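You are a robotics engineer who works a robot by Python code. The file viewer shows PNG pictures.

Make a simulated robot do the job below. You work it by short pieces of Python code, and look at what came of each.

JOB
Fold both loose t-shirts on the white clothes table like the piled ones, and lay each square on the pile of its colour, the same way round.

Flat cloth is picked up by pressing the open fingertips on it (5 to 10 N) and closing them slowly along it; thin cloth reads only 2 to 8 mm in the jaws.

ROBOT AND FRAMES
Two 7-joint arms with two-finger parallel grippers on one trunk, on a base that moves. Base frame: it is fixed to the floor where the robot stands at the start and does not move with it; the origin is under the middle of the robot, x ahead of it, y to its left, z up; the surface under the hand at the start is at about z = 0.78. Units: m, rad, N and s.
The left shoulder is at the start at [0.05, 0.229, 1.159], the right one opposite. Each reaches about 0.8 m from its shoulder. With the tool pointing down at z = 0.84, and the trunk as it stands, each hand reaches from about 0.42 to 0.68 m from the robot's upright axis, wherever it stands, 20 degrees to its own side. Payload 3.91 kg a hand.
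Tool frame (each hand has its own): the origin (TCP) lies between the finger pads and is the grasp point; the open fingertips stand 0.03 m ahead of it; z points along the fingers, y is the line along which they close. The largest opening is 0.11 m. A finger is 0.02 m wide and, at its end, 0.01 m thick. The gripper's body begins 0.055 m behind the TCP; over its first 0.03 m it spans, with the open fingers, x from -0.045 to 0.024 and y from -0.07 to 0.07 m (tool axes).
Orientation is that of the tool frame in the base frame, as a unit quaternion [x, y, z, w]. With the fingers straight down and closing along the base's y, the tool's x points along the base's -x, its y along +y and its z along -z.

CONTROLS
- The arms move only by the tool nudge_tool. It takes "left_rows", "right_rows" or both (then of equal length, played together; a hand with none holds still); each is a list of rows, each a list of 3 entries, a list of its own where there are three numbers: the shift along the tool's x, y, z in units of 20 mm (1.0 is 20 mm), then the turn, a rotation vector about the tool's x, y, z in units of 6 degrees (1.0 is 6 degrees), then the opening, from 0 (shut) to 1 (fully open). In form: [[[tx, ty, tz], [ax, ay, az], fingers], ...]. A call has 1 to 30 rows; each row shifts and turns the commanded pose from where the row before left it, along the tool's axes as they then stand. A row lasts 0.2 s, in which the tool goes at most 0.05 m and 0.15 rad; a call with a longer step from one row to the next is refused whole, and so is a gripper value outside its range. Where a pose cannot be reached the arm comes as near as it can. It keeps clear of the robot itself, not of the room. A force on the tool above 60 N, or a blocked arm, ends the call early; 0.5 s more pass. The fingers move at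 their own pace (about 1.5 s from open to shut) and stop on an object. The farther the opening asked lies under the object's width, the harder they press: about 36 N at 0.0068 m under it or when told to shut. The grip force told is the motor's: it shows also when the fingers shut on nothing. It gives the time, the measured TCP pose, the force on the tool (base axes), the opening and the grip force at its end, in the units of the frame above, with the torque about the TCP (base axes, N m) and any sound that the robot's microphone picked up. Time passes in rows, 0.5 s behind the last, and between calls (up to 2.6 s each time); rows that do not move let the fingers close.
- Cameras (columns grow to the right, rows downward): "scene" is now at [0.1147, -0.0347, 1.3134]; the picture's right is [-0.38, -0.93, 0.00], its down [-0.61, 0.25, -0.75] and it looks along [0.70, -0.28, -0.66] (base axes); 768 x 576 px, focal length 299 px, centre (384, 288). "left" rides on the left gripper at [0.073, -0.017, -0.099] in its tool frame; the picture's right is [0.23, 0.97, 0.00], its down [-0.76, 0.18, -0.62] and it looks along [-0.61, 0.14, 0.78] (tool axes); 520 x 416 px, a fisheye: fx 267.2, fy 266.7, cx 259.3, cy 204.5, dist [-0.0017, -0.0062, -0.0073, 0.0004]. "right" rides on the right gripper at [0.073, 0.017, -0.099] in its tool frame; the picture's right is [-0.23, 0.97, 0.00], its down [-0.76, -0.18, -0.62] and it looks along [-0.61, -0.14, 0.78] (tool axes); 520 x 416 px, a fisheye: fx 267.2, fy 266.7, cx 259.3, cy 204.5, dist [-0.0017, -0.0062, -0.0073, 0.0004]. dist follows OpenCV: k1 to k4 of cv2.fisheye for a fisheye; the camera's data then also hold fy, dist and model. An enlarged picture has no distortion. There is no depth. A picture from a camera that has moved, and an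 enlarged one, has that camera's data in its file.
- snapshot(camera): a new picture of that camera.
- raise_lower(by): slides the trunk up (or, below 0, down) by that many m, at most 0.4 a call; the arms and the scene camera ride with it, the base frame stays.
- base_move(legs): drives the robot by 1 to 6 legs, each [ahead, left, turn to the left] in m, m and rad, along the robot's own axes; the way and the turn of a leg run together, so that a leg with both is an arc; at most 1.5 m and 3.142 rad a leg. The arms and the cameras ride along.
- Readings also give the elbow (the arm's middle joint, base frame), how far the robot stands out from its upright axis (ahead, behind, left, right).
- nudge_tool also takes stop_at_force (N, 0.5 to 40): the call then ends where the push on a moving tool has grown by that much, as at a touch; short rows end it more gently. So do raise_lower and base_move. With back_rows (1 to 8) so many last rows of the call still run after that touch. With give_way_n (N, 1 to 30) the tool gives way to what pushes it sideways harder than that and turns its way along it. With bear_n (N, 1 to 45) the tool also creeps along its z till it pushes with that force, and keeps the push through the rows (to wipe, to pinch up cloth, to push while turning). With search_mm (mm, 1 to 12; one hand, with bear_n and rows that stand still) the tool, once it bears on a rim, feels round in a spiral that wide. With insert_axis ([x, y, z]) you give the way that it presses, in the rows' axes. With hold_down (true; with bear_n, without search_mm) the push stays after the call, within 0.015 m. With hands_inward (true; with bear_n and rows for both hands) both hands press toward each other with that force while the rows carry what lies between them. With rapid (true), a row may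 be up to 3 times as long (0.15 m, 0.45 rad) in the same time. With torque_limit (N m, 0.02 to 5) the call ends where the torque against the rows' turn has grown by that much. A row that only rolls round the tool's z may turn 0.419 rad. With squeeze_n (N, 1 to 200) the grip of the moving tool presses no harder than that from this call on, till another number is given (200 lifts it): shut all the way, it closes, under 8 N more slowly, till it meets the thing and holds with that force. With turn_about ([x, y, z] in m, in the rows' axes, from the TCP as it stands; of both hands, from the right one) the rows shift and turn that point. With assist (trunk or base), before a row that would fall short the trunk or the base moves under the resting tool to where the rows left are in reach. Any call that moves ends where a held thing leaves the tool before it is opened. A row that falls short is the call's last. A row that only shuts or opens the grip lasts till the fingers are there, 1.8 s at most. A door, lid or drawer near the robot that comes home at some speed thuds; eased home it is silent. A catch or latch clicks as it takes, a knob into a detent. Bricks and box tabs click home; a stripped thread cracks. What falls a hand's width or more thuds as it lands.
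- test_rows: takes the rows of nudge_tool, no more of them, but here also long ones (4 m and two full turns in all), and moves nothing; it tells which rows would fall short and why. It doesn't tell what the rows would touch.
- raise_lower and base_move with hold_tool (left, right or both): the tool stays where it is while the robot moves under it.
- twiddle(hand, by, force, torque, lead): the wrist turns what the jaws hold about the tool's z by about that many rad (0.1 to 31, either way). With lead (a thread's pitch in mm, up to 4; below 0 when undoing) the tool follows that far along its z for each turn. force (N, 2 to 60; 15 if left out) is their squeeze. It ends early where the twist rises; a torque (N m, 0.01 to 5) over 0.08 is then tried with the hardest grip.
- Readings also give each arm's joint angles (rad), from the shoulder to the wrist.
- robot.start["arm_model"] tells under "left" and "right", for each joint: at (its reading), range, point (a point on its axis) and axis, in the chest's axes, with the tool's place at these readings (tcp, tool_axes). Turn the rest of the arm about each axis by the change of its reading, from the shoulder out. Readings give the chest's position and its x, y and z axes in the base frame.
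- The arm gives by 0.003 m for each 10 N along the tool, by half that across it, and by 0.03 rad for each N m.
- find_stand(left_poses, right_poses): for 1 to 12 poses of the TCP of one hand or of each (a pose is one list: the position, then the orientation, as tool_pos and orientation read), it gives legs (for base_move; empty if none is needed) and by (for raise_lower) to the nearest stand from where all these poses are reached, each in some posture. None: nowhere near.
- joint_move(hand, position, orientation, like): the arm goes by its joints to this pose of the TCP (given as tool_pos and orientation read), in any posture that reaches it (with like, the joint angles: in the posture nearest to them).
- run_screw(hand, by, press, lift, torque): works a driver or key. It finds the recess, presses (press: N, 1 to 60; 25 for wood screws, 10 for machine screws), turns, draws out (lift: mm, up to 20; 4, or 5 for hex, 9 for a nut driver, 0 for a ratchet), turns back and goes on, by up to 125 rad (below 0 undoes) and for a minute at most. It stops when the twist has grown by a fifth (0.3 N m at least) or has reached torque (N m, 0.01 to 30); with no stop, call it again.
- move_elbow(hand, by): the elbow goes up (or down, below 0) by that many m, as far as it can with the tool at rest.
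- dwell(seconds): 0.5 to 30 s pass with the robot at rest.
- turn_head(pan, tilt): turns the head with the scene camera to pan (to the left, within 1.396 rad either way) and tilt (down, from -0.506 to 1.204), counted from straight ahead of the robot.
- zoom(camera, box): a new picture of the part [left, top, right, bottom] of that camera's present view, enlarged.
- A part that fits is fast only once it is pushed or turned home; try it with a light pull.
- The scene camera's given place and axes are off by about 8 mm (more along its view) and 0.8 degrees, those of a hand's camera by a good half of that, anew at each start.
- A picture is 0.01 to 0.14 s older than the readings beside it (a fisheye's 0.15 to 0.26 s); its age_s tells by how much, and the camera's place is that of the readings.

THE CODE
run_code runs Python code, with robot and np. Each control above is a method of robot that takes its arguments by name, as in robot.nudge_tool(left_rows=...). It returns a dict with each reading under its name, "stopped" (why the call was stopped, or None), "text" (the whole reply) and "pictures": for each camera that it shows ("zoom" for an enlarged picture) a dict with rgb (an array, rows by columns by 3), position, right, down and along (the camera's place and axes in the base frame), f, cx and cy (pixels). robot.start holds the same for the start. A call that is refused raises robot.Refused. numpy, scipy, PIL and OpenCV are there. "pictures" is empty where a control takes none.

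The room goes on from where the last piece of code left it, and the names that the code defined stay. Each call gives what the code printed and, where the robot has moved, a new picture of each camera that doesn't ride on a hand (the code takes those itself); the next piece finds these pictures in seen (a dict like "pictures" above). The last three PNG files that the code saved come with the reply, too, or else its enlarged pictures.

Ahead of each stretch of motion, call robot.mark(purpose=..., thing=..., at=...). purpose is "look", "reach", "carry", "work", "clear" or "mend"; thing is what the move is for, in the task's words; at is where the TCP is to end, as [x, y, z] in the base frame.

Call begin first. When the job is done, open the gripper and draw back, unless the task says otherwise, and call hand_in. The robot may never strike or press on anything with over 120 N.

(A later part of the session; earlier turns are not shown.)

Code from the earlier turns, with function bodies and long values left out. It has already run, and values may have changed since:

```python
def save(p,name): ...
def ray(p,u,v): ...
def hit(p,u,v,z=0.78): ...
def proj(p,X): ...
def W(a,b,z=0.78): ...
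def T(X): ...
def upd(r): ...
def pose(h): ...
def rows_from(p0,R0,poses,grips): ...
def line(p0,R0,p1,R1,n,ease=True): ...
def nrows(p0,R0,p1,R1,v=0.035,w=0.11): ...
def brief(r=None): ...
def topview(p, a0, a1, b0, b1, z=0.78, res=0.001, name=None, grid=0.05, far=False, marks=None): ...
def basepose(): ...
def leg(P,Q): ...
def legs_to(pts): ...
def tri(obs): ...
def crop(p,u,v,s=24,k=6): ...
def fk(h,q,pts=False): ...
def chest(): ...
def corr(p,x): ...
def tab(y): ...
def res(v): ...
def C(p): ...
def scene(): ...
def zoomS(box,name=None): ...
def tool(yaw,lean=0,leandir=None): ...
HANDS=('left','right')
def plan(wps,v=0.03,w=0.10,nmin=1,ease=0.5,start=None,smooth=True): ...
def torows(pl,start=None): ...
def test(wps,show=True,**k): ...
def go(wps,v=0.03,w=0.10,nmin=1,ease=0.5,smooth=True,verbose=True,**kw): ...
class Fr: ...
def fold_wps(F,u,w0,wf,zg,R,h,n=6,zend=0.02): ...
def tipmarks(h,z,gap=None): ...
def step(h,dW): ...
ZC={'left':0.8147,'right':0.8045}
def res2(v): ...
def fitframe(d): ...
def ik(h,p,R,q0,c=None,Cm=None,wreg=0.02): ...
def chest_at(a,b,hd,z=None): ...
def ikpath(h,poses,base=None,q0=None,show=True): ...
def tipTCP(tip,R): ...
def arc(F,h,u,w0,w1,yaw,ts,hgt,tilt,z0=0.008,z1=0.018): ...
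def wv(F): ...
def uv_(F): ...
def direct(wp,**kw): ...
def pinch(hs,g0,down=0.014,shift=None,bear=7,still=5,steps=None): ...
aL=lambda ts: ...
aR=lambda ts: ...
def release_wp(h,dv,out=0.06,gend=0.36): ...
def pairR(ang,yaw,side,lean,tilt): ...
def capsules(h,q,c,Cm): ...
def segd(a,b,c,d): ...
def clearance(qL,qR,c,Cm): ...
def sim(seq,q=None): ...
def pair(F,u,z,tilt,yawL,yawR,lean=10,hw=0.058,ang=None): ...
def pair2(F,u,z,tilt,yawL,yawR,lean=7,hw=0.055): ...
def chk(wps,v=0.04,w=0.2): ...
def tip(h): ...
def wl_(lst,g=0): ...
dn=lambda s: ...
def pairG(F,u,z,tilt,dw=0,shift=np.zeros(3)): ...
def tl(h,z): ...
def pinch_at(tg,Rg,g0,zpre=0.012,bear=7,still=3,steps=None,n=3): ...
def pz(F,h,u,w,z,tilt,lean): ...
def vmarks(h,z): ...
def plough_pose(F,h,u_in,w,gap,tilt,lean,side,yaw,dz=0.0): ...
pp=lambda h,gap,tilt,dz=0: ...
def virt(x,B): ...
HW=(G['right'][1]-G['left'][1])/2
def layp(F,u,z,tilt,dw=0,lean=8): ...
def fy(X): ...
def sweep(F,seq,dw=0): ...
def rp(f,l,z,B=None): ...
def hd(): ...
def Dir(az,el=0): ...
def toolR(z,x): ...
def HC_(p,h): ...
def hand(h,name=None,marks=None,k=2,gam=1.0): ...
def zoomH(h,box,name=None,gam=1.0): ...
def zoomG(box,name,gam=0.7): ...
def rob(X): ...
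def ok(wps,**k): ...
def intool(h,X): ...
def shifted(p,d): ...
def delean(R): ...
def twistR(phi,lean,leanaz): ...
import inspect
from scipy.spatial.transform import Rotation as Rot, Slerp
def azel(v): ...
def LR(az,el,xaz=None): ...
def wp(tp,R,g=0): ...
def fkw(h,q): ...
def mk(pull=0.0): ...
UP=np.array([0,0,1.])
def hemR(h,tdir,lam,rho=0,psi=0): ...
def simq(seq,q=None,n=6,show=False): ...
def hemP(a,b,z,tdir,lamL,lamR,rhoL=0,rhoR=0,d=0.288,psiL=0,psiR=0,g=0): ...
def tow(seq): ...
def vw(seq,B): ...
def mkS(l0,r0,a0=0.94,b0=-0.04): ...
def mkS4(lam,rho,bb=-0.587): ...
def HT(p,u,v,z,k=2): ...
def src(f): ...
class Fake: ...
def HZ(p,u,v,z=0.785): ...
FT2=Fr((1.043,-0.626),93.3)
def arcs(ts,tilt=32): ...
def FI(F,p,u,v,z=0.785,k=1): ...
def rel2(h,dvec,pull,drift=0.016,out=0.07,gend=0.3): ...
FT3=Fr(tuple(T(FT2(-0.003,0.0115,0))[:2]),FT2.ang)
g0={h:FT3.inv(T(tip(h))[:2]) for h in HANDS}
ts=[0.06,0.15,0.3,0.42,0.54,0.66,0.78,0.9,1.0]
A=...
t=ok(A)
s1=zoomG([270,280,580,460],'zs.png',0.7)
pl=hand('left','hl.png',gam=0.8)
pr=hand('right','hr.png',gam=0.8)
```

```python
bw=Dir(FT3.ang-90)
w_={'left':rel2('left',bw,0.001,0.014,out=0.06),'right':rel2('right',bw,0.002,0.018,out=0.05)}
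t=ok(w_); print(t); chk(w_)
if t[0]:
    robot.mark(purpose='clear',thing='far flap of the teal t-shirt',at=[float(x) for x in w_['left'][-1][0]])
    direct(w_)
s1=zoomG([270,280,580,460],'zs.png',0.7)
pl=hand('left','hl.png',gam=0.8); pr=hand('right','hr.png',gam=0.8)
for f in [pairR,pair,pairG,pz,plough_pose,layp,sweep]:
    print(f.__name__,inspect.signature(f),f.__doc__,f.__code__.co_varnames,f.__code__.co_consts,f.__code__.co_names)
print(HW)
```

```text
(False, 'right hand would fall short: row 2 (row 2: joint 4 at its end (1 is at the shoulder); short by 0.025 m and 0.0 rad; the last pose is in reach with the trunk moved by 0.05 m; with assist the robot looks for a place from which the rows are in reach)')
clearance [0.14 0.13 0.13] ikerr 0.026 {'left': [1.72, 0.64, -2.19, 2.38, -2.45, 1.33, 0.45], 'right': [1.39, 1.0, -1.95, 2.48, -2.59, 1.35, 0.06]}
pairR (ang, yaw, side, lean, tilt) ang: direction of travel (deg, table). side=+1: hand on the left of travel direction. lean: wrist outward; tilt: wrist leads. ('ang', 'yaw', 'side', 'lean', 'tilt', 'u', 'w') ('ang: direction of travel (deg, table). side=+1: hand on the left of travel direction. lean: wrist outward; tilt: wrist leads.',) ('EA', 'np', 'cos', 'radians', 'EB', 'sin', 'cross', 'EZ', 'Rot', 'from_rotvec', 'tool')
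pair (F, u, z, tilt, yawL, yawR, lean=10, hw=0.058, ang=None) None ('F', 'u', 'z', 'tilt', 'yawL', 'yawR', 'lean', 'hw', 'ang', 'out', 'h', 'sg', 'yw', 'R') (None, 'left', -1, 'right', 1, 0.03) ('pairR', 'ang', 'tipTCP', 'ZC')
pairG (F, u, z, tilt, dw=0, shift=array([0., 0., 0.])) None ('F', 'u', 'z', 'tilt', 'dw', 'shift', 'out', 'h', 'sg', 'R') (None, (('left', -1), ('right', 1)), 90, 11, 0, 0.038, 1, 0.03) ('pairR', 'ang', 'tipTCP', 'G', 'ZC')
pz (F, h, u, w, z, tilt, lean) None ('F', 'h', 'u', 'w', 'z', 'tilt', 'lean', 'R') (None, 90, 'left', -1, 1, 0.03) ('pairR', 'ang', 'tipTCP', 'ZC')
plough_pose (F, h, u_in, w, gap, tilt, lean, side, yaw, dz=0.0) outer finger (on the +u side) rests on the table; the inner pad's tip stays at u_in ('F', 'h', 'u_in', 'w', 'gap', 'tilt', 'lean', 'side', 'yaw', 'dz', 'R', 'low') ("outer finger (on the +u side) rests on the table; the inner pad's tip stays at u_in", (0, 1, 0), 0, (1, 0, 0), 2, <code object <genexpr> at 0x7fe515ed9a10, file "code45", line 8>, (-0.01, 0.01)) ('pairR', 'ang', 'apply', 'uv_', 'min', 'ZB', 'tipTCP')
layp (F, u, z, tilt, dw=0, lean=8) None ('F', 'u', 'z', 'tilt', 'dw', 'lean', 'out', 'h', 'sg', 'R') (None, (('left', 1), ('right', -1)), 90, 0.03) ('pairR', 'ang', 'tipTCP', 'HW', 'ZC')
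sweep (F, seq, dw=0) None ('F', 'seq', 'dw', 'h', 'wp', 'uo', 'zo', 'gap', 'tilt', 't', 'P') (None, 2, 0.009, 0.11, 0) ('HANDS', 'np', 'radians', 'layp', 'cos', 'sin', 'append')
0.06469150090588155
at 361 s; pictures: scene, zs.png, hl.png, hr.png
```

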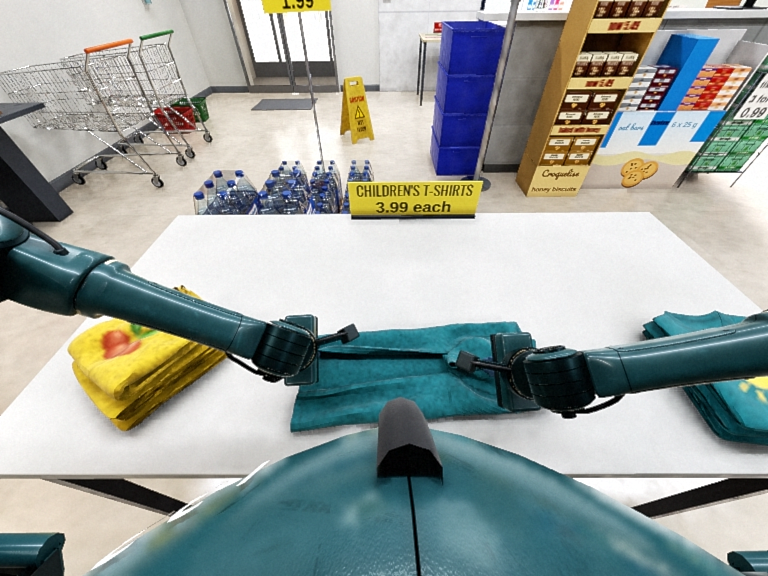

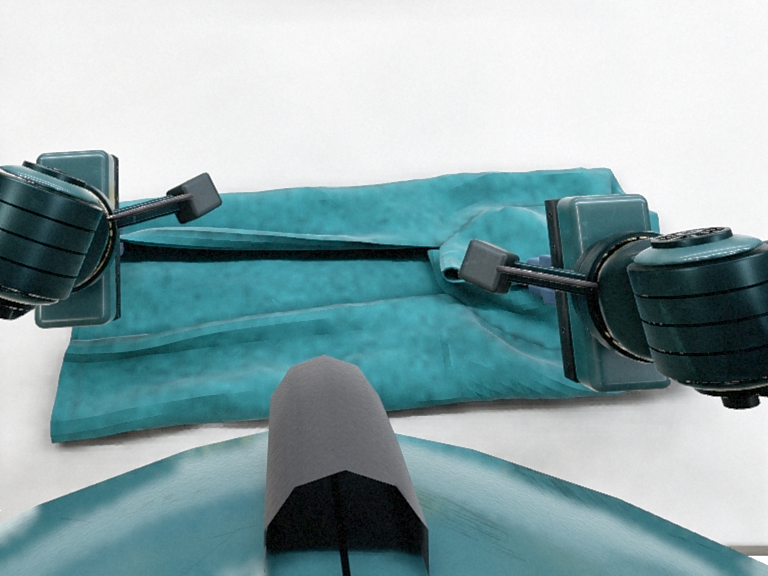

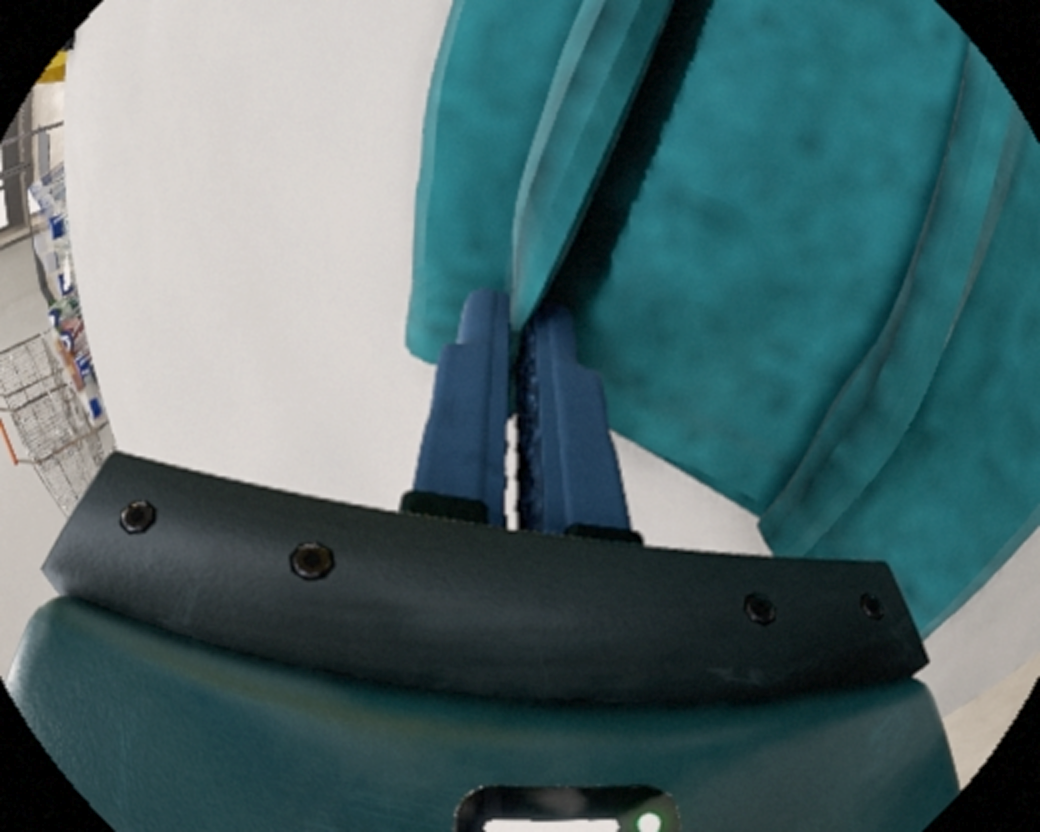

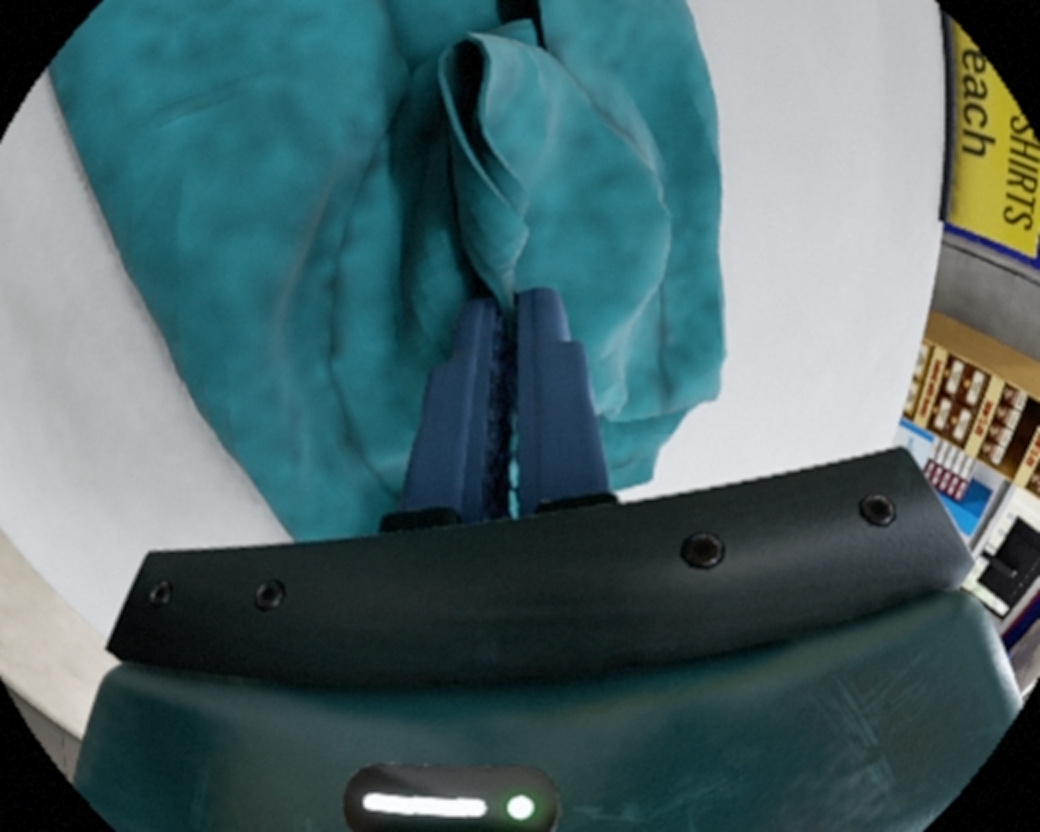

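```python
def rel3(h,dvec,seq):
    """seq: (shift along dvec, rise, untilt deg, grip) of the finger tips"""
    p_,R_=pose(h); t0=p_+R_.apply([0,0,0.03]); ax=np.cross(dvec,UP)
    out=[]
    for a,b,c,g in seq:
        Rr=Rot.from_rotvec(ax*np.radians(c))*R_
        assert c==0 or Rr.apply([0,0,1.])[2]<R_.apply([0,0,1.])[2]
        out.append((tipTCP(t0+dvec*a+UP*b,Rr),Rr,g))
    return out
w_={'left':rel3('left',bw,[(0.001,0.002,0,0),(0.005,0.003,0,0.14),(0.010,0.005,0,0.2),(0.016,0.009,1,0.24),(0.024,0.022,4,0.28),(0.03,0.042,10,0.3),(0.032,0.065,16,0.3)]),
    'right':rel3('right',bw,[(0.002,0.002,0,0),(0.007,0.003,1,0.14),(0.014,0.005,3,0.2),(0.021,0.009,6,0.24),(0.03,0.022,11,0.28),(0.036,0.042,17,0.3),(0.036,0.065,23,0.3)])}
t=ok(w_); print(t); chk(w_)
if t[0]:
    robot.mark(purpose='clear',thing='far flap of the teal t-shirt',at=[float(x) for x in w_['left'][-1][0]])
    direct(w_)
s1=zoomG([270,280,580,460],'zs.png',0.7)
pl=hand('left','hl.png',gam=0.8); pr=hand('right','hr.png',gam=0.8)
```

```text
(True, 'every row is in reach')
clearance [0.14 0.14 0.14] ikerr 0.0 {'left': [1.78, 0.67, -2.12, 2.16, -1.98, 1.14, 0.09], 'right': [1.65, 0.96, -1.96, 2.34, -1.94, 1.27, -0.19]}
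left T [ 1.0149 -0.601   0.8933] F [0.7, -0.2, 0.0] gap 0.0333 grip 0.1 q [1.822, 0.644, -2.161, 2.168, -1.981, 1.112, 0.112] elb [ 1.1143 -0.8616  1.2129]
right T [ 1.0696 -0.2687  0.8996] F [-0.2, 0.4, 0.2] gap 0.0336 grip 0.0 q [1.665, 0.958, -1.969, 2.332, -1.929, 1.269, -0.194] elb [1.1732 0.0125 1.1701]
t 363.4 base [ 1.4158 -0.456 ] hd 180.0 chest z 1.1595 out [0.44, 0.3, 0.47, 0.54] head [-0.002, 0.799]
at 363 s; pictures: scene, zs.png, hl.png, hr.png
```

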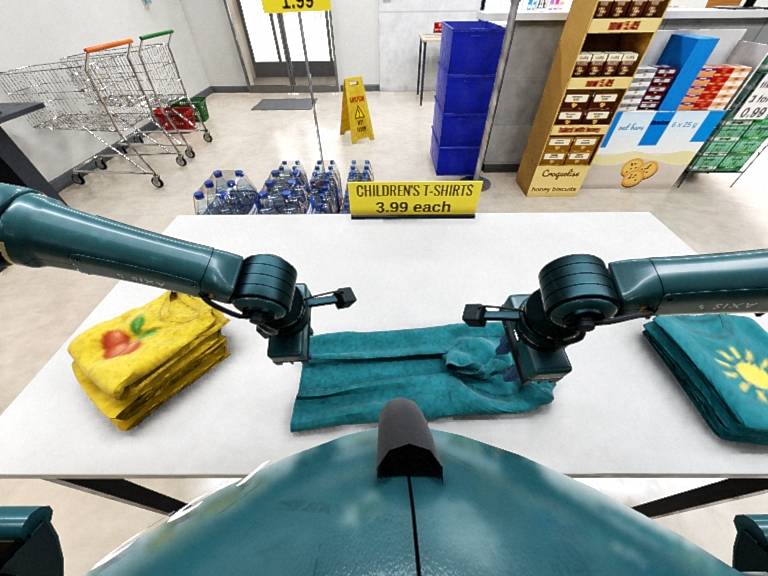

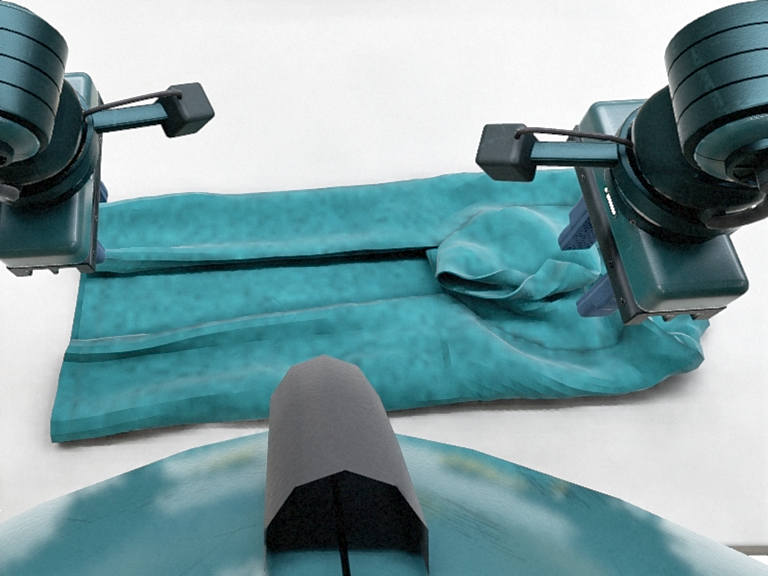

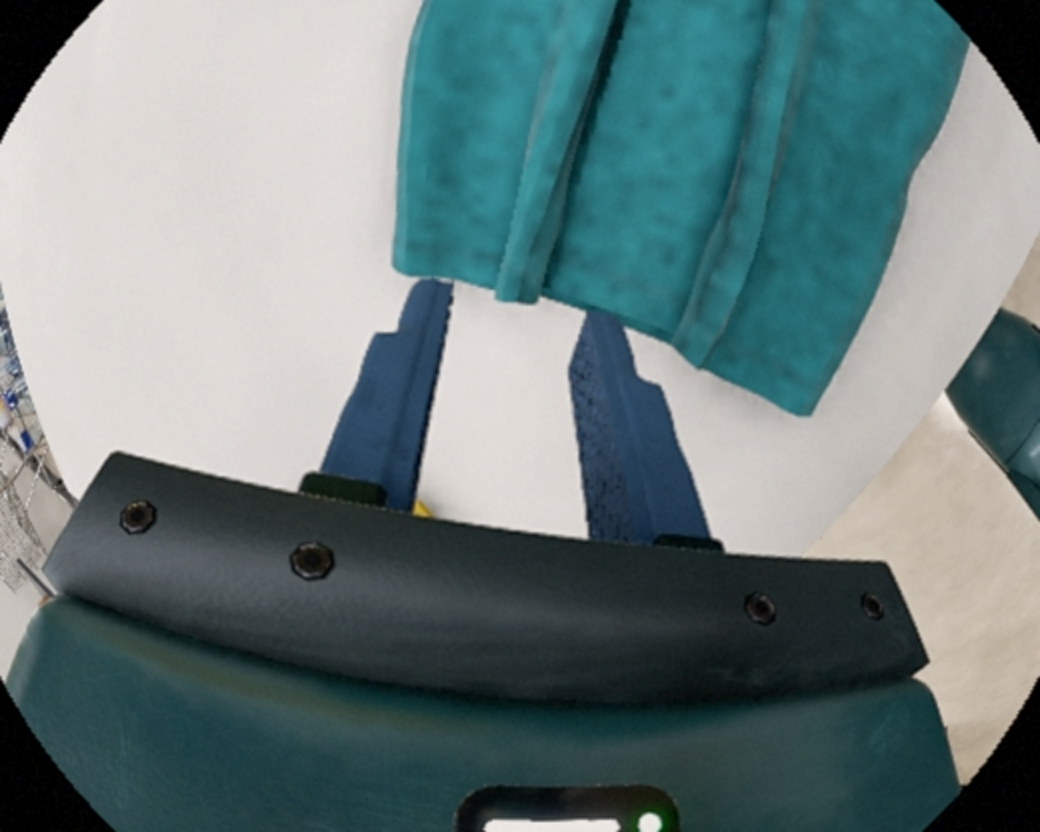

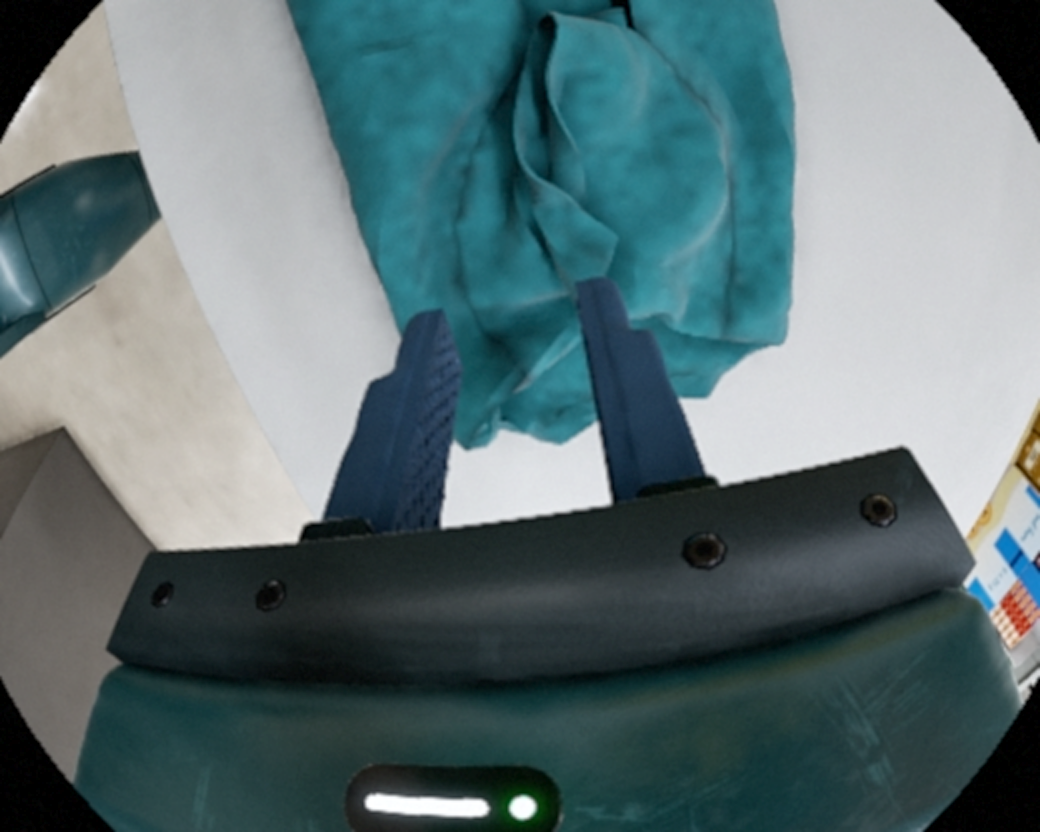

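```python
for px in [(396,270),(515,302),(610,315),(700,366),(808,414),(400,150),(880,260)]: print('L',FI(FT3,pl,*px,0.786,k=2))
for px in [(783,345),(708,397),(562,443),(470,450)]: print('R',FI(FT3,pr,*px,0.782,k=2))
SIDE={'left':-1,'right':1}
def P2(F,u,z,tilt,hw=0.063,lean=11,g=0,dw=0,du=None):
    o={}
    for h in HANDS:
        sg=SIDE[h]; R=pairR(F.ang,F.ang-90,sg,lean,tilt)
        o[h]=(tipTCP(F(u+(du[h] if du else 0),sg*hw+dw,ZC[h]-0.03+z),R),R,g)
    return o
x=P2(FT3,0.02,0,20)
for h in HANDS:
    M=x[h][1].as_matrix(); print(h,np.round(T(x[h][0]+0.03*M[:,2]),3),'z',np.round(T(M[:,2]+W(0,0,0)),2),'x',np.round(T(M[:,0]+W(0,0,0)),2))
def arms_first(B,ps): return {h:virt(ps[h],B) for h in HANDS}
B0=(float(basepose()[0]),float(basepose()[1]),hd())
for b0 in [-0.30,-0.35,-0.40,-0.45]:
  for hdg in [212,218]:
    B=(1.46,b0,hdg); Bb=(1.46-0.29*np.sin(np.radians(3.3))*0,b0+0.29,hdg)
    v=arms_first(B,P2(FT3,0.015,0.07,-7))
    midR={'right':(W(0.95,-0.30,0.92),tool(45),0.3),'left':(W(1.0,-0.53,0.91),tool(285),0.3)}
    seq=[(B0,midR),(B0,v),(B,P2(FT3,0.015,0,-7)),(B,P2(FT3,0.03,0,-12)),(B,P2(FT3,0.09,0.13,8)),(Bb,P2(FT3,0.38,0.13,8)),(Bb,P2(FT3,0.43,0.035,30)),(Bb,P2(FT3,0.47,0.05,25)),(Bb,P2(FT3,0.46,0.0,12,0.07,8)),(Bb,P2(FT3,0.43,0.27,0,0.07,8))]
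    o,q=simq(seq,n=4); print(b0,hdg,[(round(a+b,3),c_) for a,b,c_ in o])
```

```text
L [-0.0062  0.098 ]
L [-0.0027  0.0396]
L [ 0.0067 -0.0012]
L [-0.0007 -0.0458]
L [-0.0021 -0.1026]
L [0.0503 0.1045]
L [ 0.0755 -0.0961]
R [0.4639 0.0976]
R [0.4855 0.047 ]
R [ 0.4872 -0.0424]
R [ 0.4734 -0.0921]
left [ 1.093 -0.606  0.785] z [-0.17 -0.35 -0.92] x [-0.98  0.01  0.18]
right [ 0.968 -0.613  0.774] z [ 0.21 -0.32 -0.92] x [-0.98 -0.12 -0.18]
-0.3 212 [(0.0, 0.08), (0.024, 0.03), (0.036, 0.03), (0.039, 0.03), (0.059, 0.03), (0.049, 0.03), (0.089, -0.01), (0.103, -0.02), (0.076, 0.0), (0.058, 0.02)]
-0.3 218 [(0.0, 0.08), (0.005, 0.04), (0.017, 0.03), (0.02, 0.03), (0.079, 0.02), (0.069, 0.02), (0.107, -0.01), (0.121, -0.02), (0.095, -0.0), (0.071, 0.04)]
-0.35 212 [(0.0, 0.08), (0.0, 0.04), (0.005, 0.04), (0.008, 0.03), (0.087, 0.0), (0.076, 0.01), (0.108, -0.02), (0.121, -0.04), (0.098, -0.02), (0.077, 0.04)]
-0.35 218 [(0.0, 0.08), (0.0, 0.04), (0.0, 0.04), (0.0, 0.04), (0.0, 0.04), (0.0, 0.04), (0.0, 0.04), (0.012, 0.05), (0.0, 0.04), (0.0, 0.04)]
-0.4 212 [(0.0, 0.08), (0.0, 0.04), (0.0, 0.04), (0.0, 0.04), (0.0, 0.04), (0.0, 0.04), (0.004, 0.04), (0.022, 0.05), (0.0, 0.04), (0.0, 0.04)]
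-0.4 218 [(0.0, 0.08), (0.0, 0.04), (0.0, 0.04), (0.0, 0.04), (0.0, 0.04), (0.0, 0.04), (0.029, 0.05), (0.046, 0.06), (0.008, 0.04), (0.0, 0.04)]
-0.45 212 [(0.0, 0.08), (0.0, 0.04), (0.0, 0.04), (0.0, 0.04), (0.0, 0.04), (0.0, 0.04), (0.04, 0.05), (0.058, 0.06), (0.017, 0.05), (0.0, 0.04)]
-0.45 218 [(0.0, 0.08), (0.0, 0.04), (0.0, 0.04), (0.0, 0.04), (0.0, 0.04), (0.0, 0.04), (0.063, 0.07), (0.081, 0.07), (0.04, 0.06), (0.0, 0.04)]
at 363 s; pictures: none, as the robot has not moved
```

```python
B5=(1.46,-0.357,218); B6=(1.46,-0.057,218)
pre=P2(FT3,0.012,0.06,-7,g=0.36)
v=arms_first(B5,pre)
midR={'right':(W(0.96,-0.29,0.915),tool(40),0.33),'left':(W(1.0,-0.54,0.905),tool(295),0.33)}
Wa=tow([midR,v]); chk(Wa); print(ok(Wa))
s5=[P2(FT3,0.015,0,-7),P2(FT3,0.03,0,-12),P2(FT3,0.055,0.08,0),P2(FT3,0.085,0.13,8)]
s6=[P2(FT3,0.385,0.13,8,dw=-0.009),P2(FT3,0.415,0.085,20),P2(FT3,0.43,0.035,29),P2(FT3,0.46,0.045,22)]
x=vw(s5,B5); y=vw(s6,B6)
print(ok({h:Wa[h]+x[h] for h in HANDS}))
print(ok({h:Wa[h]+x[h]+y[h] for h in HANDS}))
for h in HANDS: print(h,np.round(T(v[h][0]),3))
```

```text
clearance [0.12 0.11 0.11 0.11 0.11 0.08 0.06 0.05 0.04 0.04 0.04 0.04] ikerr 0.0 {'left': [1.62, 0.26, -1.94, 1.65, -1.61, 0.98, 0.81], 'right': [1.47, 0.16, -1.81, 0.81, -1.32, 1.49, 1.24]}
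(True, 'every row is in reach')
(True, 'every row is in reach')
(True, 'every row is in reach')
left [ 0.972 -0.439  0.874]
right [ 0.859 -0.361  0.864]
at 363 s; pictures: scene
```

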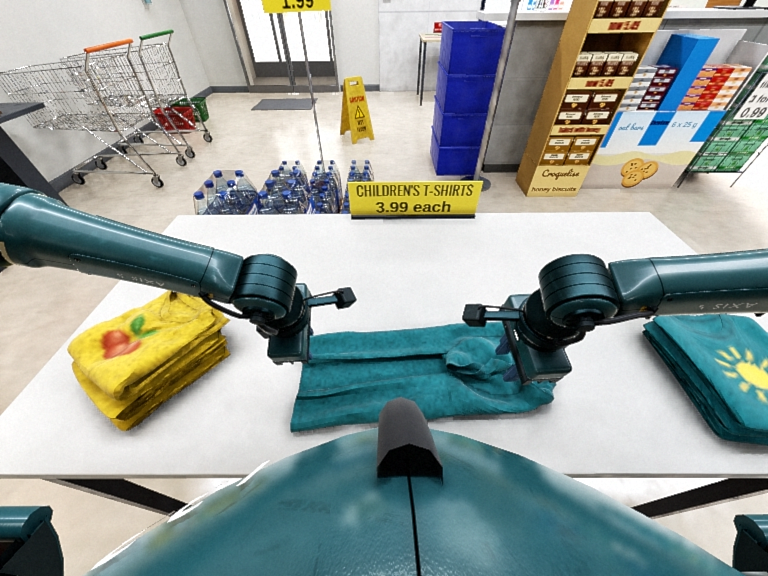

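```python
robot.mark(purpose='reach',thing='hem of the teal t-shirt',at=[float(x) for x in P2(FT3,0.015,0,-7)['left'][0]])
go(Wa,v=0.035,w=0.11)
r=robot.base_move(legs=legs_to([B5])); upd(r); brief(r); print(r['stopped'])
for h in HANDS: print(h,np.round(FT3.inv(T(tip(h))[:2]),4),round(tip(h)[2],4))
pl=hand('left','hl.png',marks=vmarks('left',0.785),gam=0.8); pr=hand('right','hr.png',marks=vmarks('right',0.775),gam=0.8)
s1=zoomG([300,270,768,560],'zs.png',0.7)
```

```text
left T [ 0.9717 -0.4399  0.8728] F [0.0, 0.0, -0.2] gap 0.0394 grip 0.0 q [1.613, 0.258, -1.948, 1.644, -1.609, 0.984, 0.806] elb [ 1.062  -0.7496  1.1649]
right T [ 0.8591 -0.3613  0.8634] F [0.0, 0.6, 0.2] gap 0.0397 grip 0.1 q [1.475, 0.166, -1.833, 0.819, -1.297, 1.477, 1.237] elb [ 1.0594 -0.1982  1.1248]
t 367.9 base [ 1.4158 -0.456 ] hd 180.0 chest z 1.1601 out [0.66, 0.3, 0.36, 0.33] head [-0.002, 0.799]
err {'right': ([0.0003, -0.0005, -0.0003], np.float64(0.5)), 'left': ([-0.0001, -0.0008, -0.0011], np.float64(0.1))}
left T [ 1.0984 -0.6206  0.8726] F [-0.1, 0.2, -0.3] gap 0.0394 grip 0.0 q [1.613, 0.258, -1.948, 1.644, -1.609, 0.984, 0.806] elb [ 1.361  -0.8082  1.1649]
right T [ 0.9611 -0.6281  0.8635] F [-0.3, 0.4, 0.3] gap 0.0397 grip 0.1 q [1.475, 0.168, -1.833, 0.82, -1.299, 1.475, 1.236] elb [ 1.0177 -0.3756  1.125 ]
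t 370.1 base [ 1.4614 -0.3652] hd -141.8 chest z 1.1599 out [0.66, 0.3, 0.36, 0.33] head [-0.002, 0.799]
None
left [ 0.0087 -0.0615] 0.8434
right [0.009  0.0646] 0.8343
at 370 s; pictures: scene, hl.png, hr.png, zs.png
```

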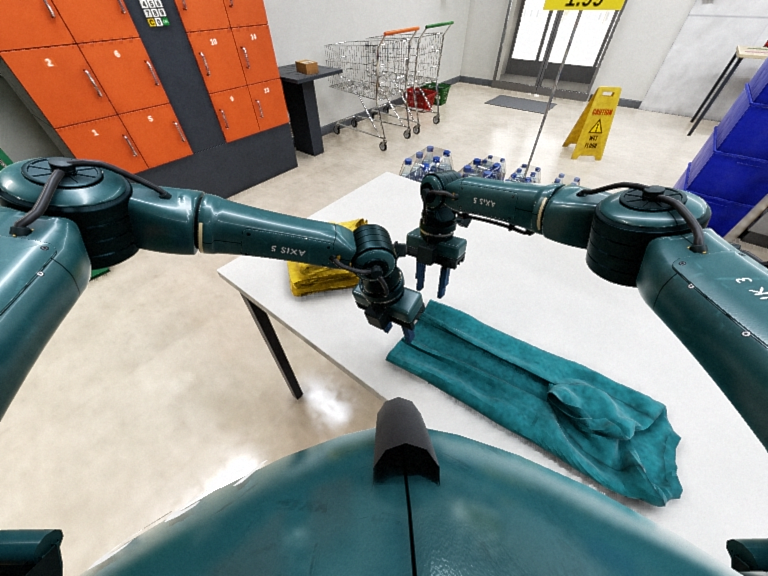

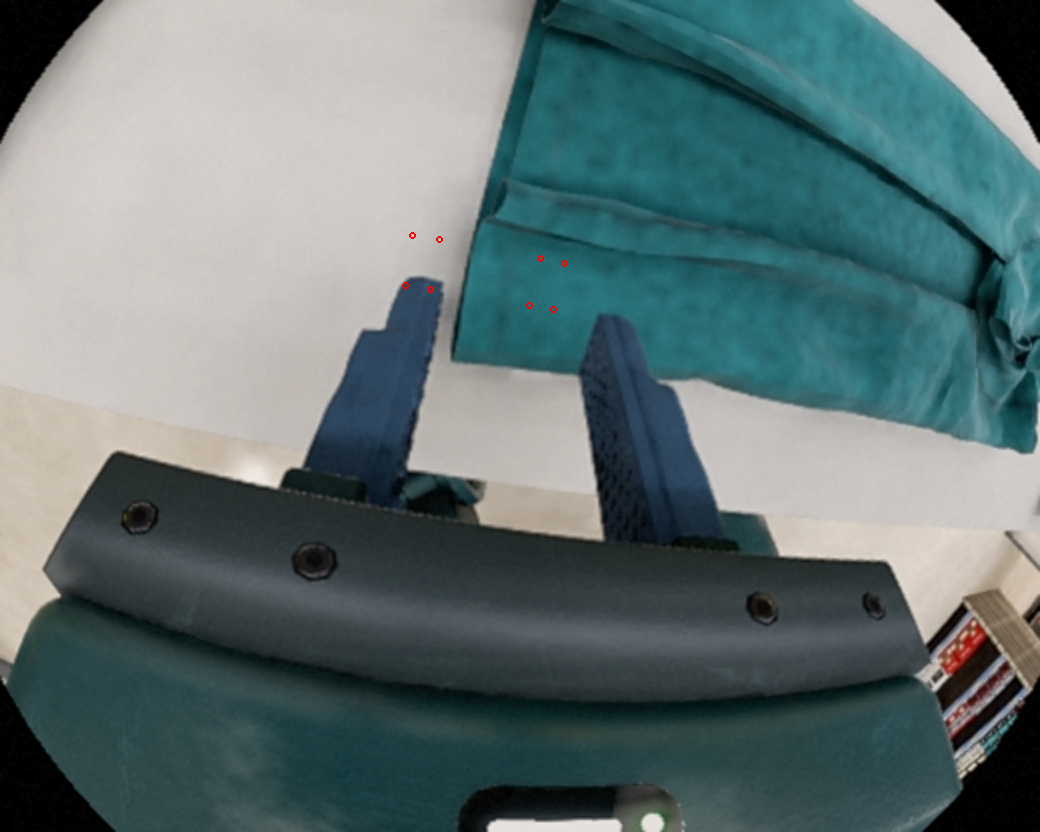

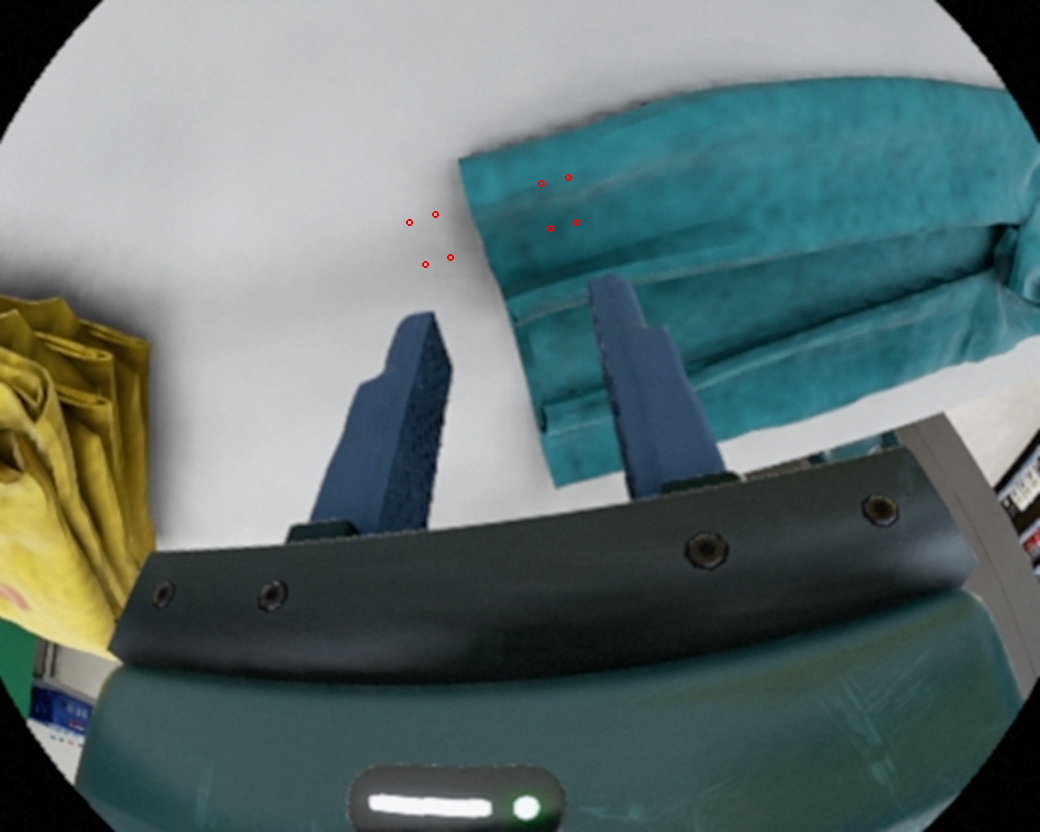

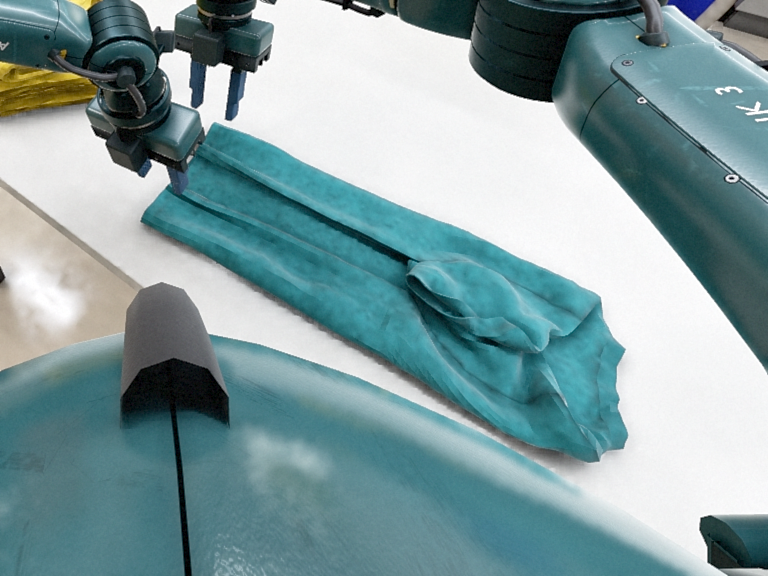

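```python
for px in [(452,360),(466,280),(480,215),(500,130)]: print('L',FI(FT3,pl,*px,0.784,k=2),FI(FT3,pl,*px,0.79,k=2))
for px in [(459,159),(472,215),(490,265),(520,350)]: print('R',FI(FT3,pr,*px,0.776,k=2),FI(FT3,pr,*px,0.782,k=2))
Frev=Fr(tuple(T(FT3(0,0,0))[:2]),FT3.ang+180)
x=plough_pose(Frev,'left',-0.031,0.068,0.038,7,11,1,FT3.ang-90)
print(x)
def fingertips(h,x,gap,F):
    p_,R_=x[0],x[1]
    return [ (np.round(F.inv(T(p_+R_.apply([0,s*(gap/2),0.03]))[:2]),4).tolist(), round(float((p_+R_.apply([0,s*gap/2,0.03]))[2]),4)) for s in (-1,1)]
print(fingertips('left',x,0.038,FT3))
x=plough_pose(Frev,'right',-0.031,-0.068,0.038,7,11,-1,FT3.ang-90); print(fingertips('right',x,0.038,FT3))
x=plough_pose(Frev,'right',-0.031,-0.068,0.009,12,11,-1,FT3.ang-90); print(fingertips('right',x,0.009,FT3))
for h in HANDS:
    x=plough_pose(Frev,h,-0.031,-SIDE[h]*0.068,0.038,7,11,-SIDE[h],FT3.ang-90); print(h,np.degrees((x[1].inv()*pose(h)[1]).magnitude()))
```

```text
L [ 0.0029 -0.0996] [ 0.0021 -0.097 ]
L [ 0.002  -0.0657] [ 0.0012 -0.0641]
L [ 0.002 -0.04 ] [ 0.0012 -0.0391]
L [ 0.002  -0.0073] [ 0.0012 -0.0075]
R [0.0035 0.0928] [0.0038 0.0951]
R [0.0019 0.0701] [0.0022 0.0733]
R [0.0026 0.0469] [0.0029 0.0508]
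R [ 0.004  -0.0008] [0.0042 0.0048]
(array([ 0.8205, -0.9633,  0.8184]), Rotation.from_matrix(array([[-0.9451,  0.2918, -0.1472],
                            [ 0.2664,  0.9487,  0.1704],
                            [ 0.1894,  0.1219, -0.9743]])))
[([-0.0067, -0.068], 0.7868), ([0.031, -0.068], 0.7914)]
[([-0.0067, 0.068], 0.7756), ([0.031, 0.068], 0.7802)]
[([0.0222, 0.068], 0.7764), ([0.031, 0.068], 0.7783)]
left 0.08218762960791587
right 0.5308632543678595
at 370 s; pictures: none, as the robot has not moved
```

```python
WW={'left':0.068,'right':-0.066}
def PH(gap,tilt,dz=0,g=None):
    o={}
    for h in HANDS:
        p_,R_=plough_pose(Frev,h,-0.034,WW[h],gap,tilt,11,-SIDE[h],FT3.ang-90,dz)[:2]
        o[h]=(p_,R_,gap/0.11 if g is None else g)
    return o
go(tow([PH(0.039,7,0.010)]),v=0.025,verbose=False)
seq=[PH(0.039,7,0.005),PH(0.039,7,0.0)]+[PH(0.039,7)]*3+[PH(0.033,8),PH(0.027,9),PH(0.021,10),PH(0.015,11),PH(0.009,12,g=0),PH(0.009,12,g=0),PH(0.009,12,g=0)]
direct(tow(seq),bear_n=6)
for h in HANDS: print(h,np.round(FT3.inv(T(tip(h))[:2]),4),round(tip(h)[2],4))
pl=hand('left','hl.png',gam=0.8); pr=hand('right','hr.png',gam=0.8)
s1=zoomG([360,280,500,385],'zs.png',0.7)
```

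```text
left T [ 1.1026 -0.6017  0.816 ] F [0.1, -0.9, 6.3] gap 0.0054 grip 6.6 q [1.471, 0.243, -1.97, 1.587, -1.67, 0.864, 0.791] elb [ 1.3599 -0.8045  1.122 ]
right T [ 0.9594 -0.6104  0.8054] F [-0.1, -0.8, 6.6] gap 0.0051 grip 6.0 q [1.365, 0.091, -1.88, 0.651, -1.332, 1.478, 1.175] elb [ 1.0366 -0.3913  1.091 ]
t 374.0 base [ 1.4614 -0.3651] hd -141.8 chest z 1.1601 out [0.66, 0.3, 0.35, 0.31] head [-0.002, 0.799]
left [ 0.03   -0.0665] 0.7872
right [0.0295 0.0652] 0.7766
at 375 s; pictures: scene, hl.png, hr.png, zs.png
```

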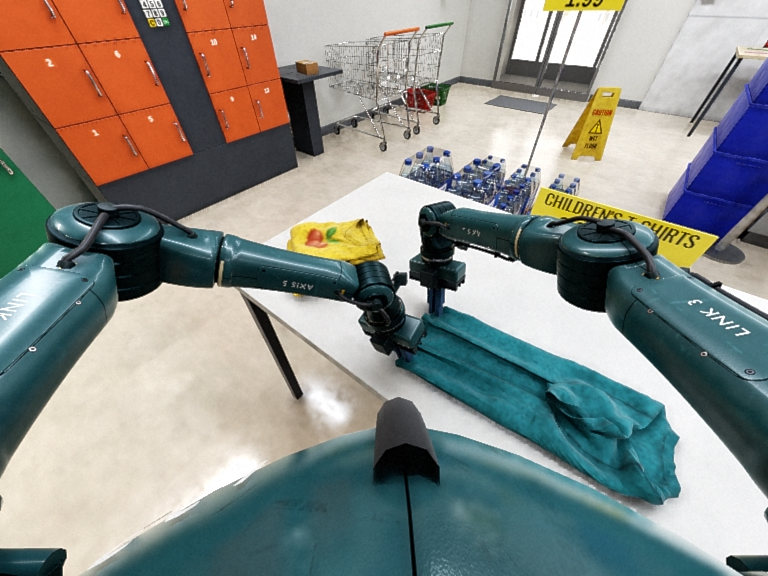

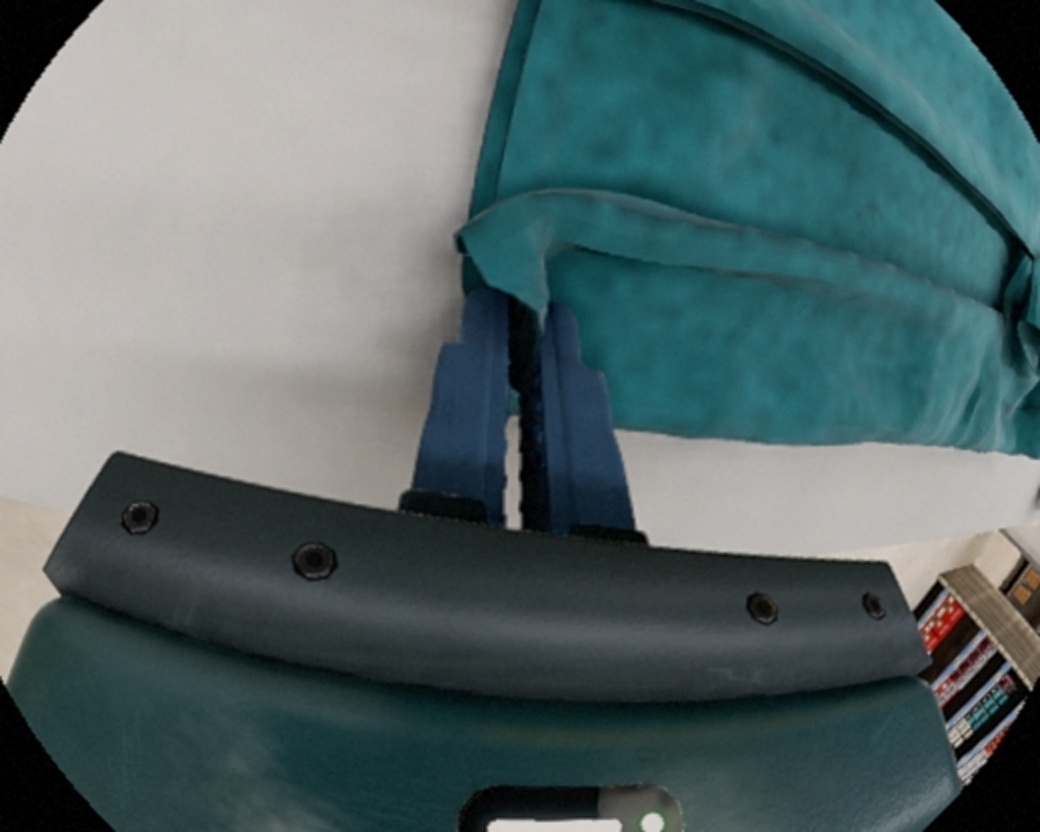

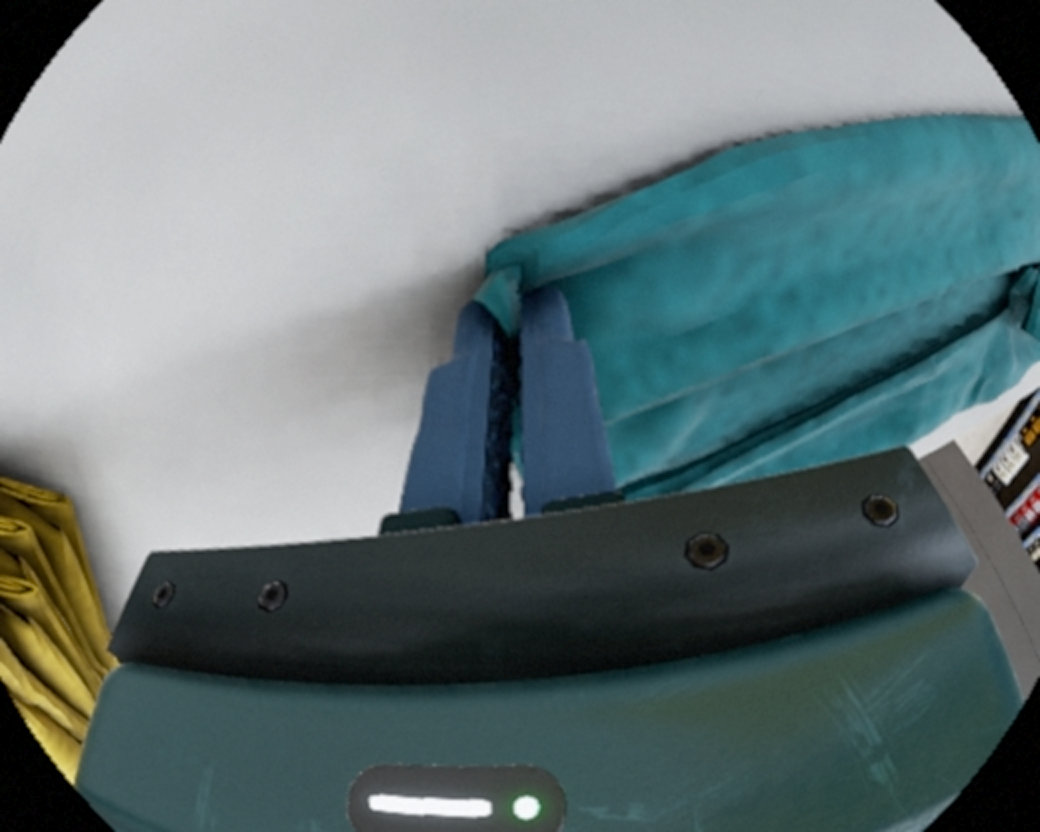

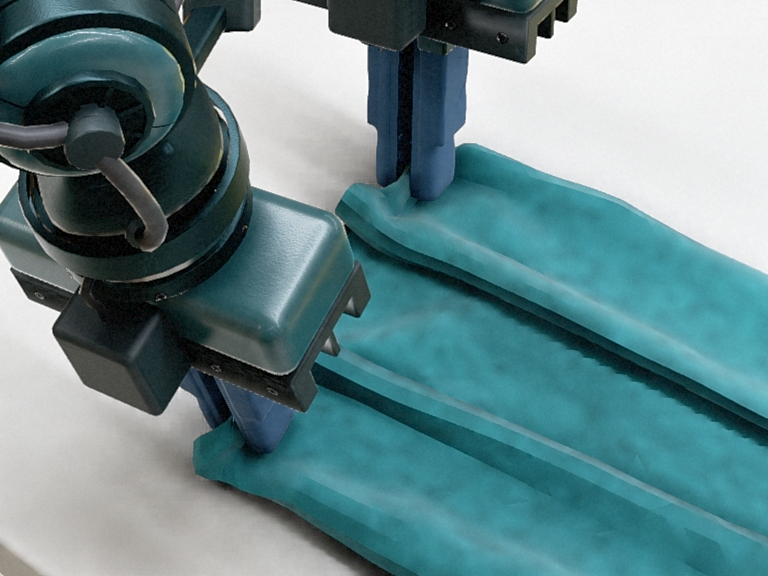

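```python
zl=zoomH('left',[205,85,305,185],'zl.png',0.55)
zr=zoomH('right',[210,100,300,190],'zr.png',0.55)
for px in [(465,250),(470,205),(485,120),(515,5)]: print('L',FI(FT3,pl,*px,0.785,k=2))
s1=zoomG([385,335,435,375],'zs.png',0.55)
```

```text
L [ 0.0138 -0.0468]
L [ 0.0126 -0.0346]
L [ 0.0116 -0.012 ]
L [0.0118 0.0202]
at 375 s; pictures: zl.png, zr.png, zs.png
```

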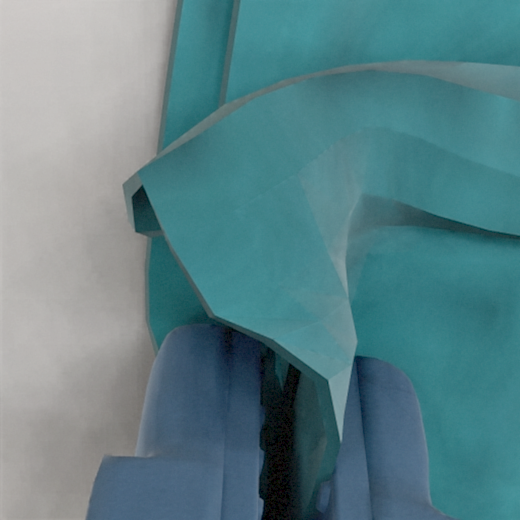

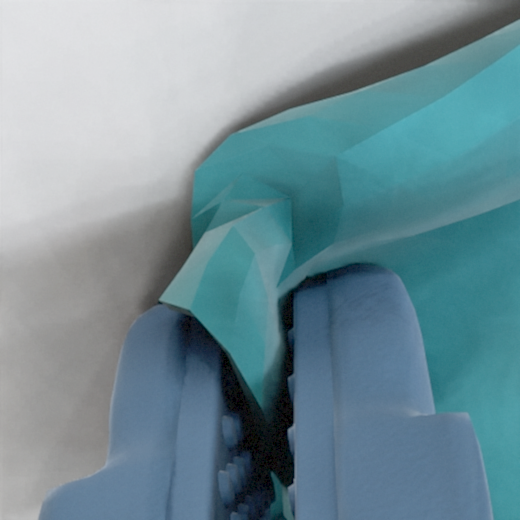

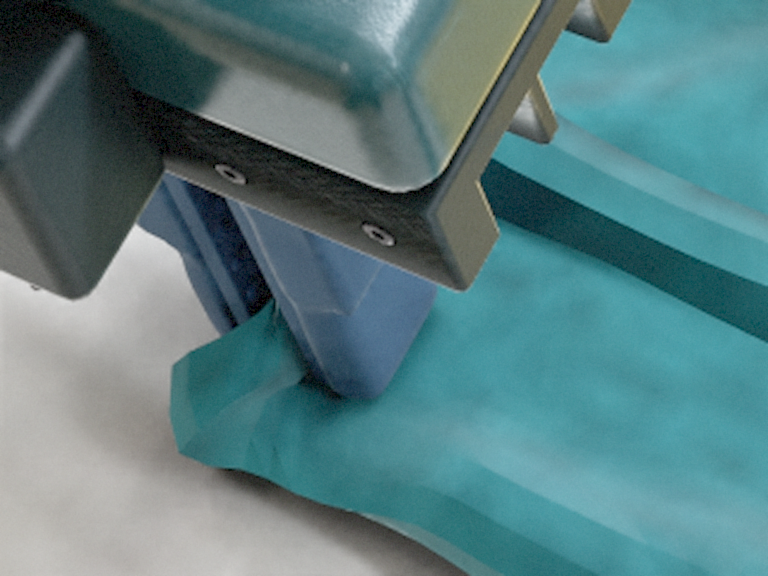

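```python
HWT=0.066
lift=[P2(FT3,0.033,0.03,-10,HWT),P2(FT3,0.052,0.082,-2,HWT,dw=0.002),P2(FT3,0.087,0.13,8,HWT,dw=0.005)]
t=ok(tow(lift)); print(t)
if t[0]:
    robot.mark(purpose='work',thing='fold the hem of the teal t-shirt up to its shoulders',at=[float(x) for x in P2(FT3,0.43,0.035,29)['left'][0]])
    go(tow(lift),v=0.025,w=0.08)
pl=hand('left','hl.png',gam=0.7); pr=hand('right','hr.png',gam=0.7)
s1=zoomG([370,240,700,520],'zs.png',0.7)
```

```text
(True, 'every row is in reach')
left T [ 1.0929 -0.5343  0.9414] F [0.1, -0.1, 0.0] gap 0.0032 grip 36.2 q [1.784, -0.054, -1.876, 1.656, -1.621, 1.276, 1.101] elb [ 1.3027 -0.7318  1.2191]
right T [ 0.9494 -0.543   0.9318] F [-0.2, 0.0, 0.0] gap 0.0032 grip 36.1 q [1.593, 0.677, -1.745, 1.459, -1.314, 1.321, 1.333] elb [ 0.9695 -0.2283  1.1631]
t 376.3 base [ 1.4614 -0.3651] hd -141.8 chest z 1.16 out [0.6, 0.3, 0.3, 0.47] head [-0.002, 0.799]
err {'left': ([-0.0002, 0.0006, -0.0025], np.float64(0.3)), 'right': ([-0.0004, 0.0001, -0.0019], np.float64(0.4))}
at 376 s; pictures: scene, hl.png, hr.png, zs.png
```

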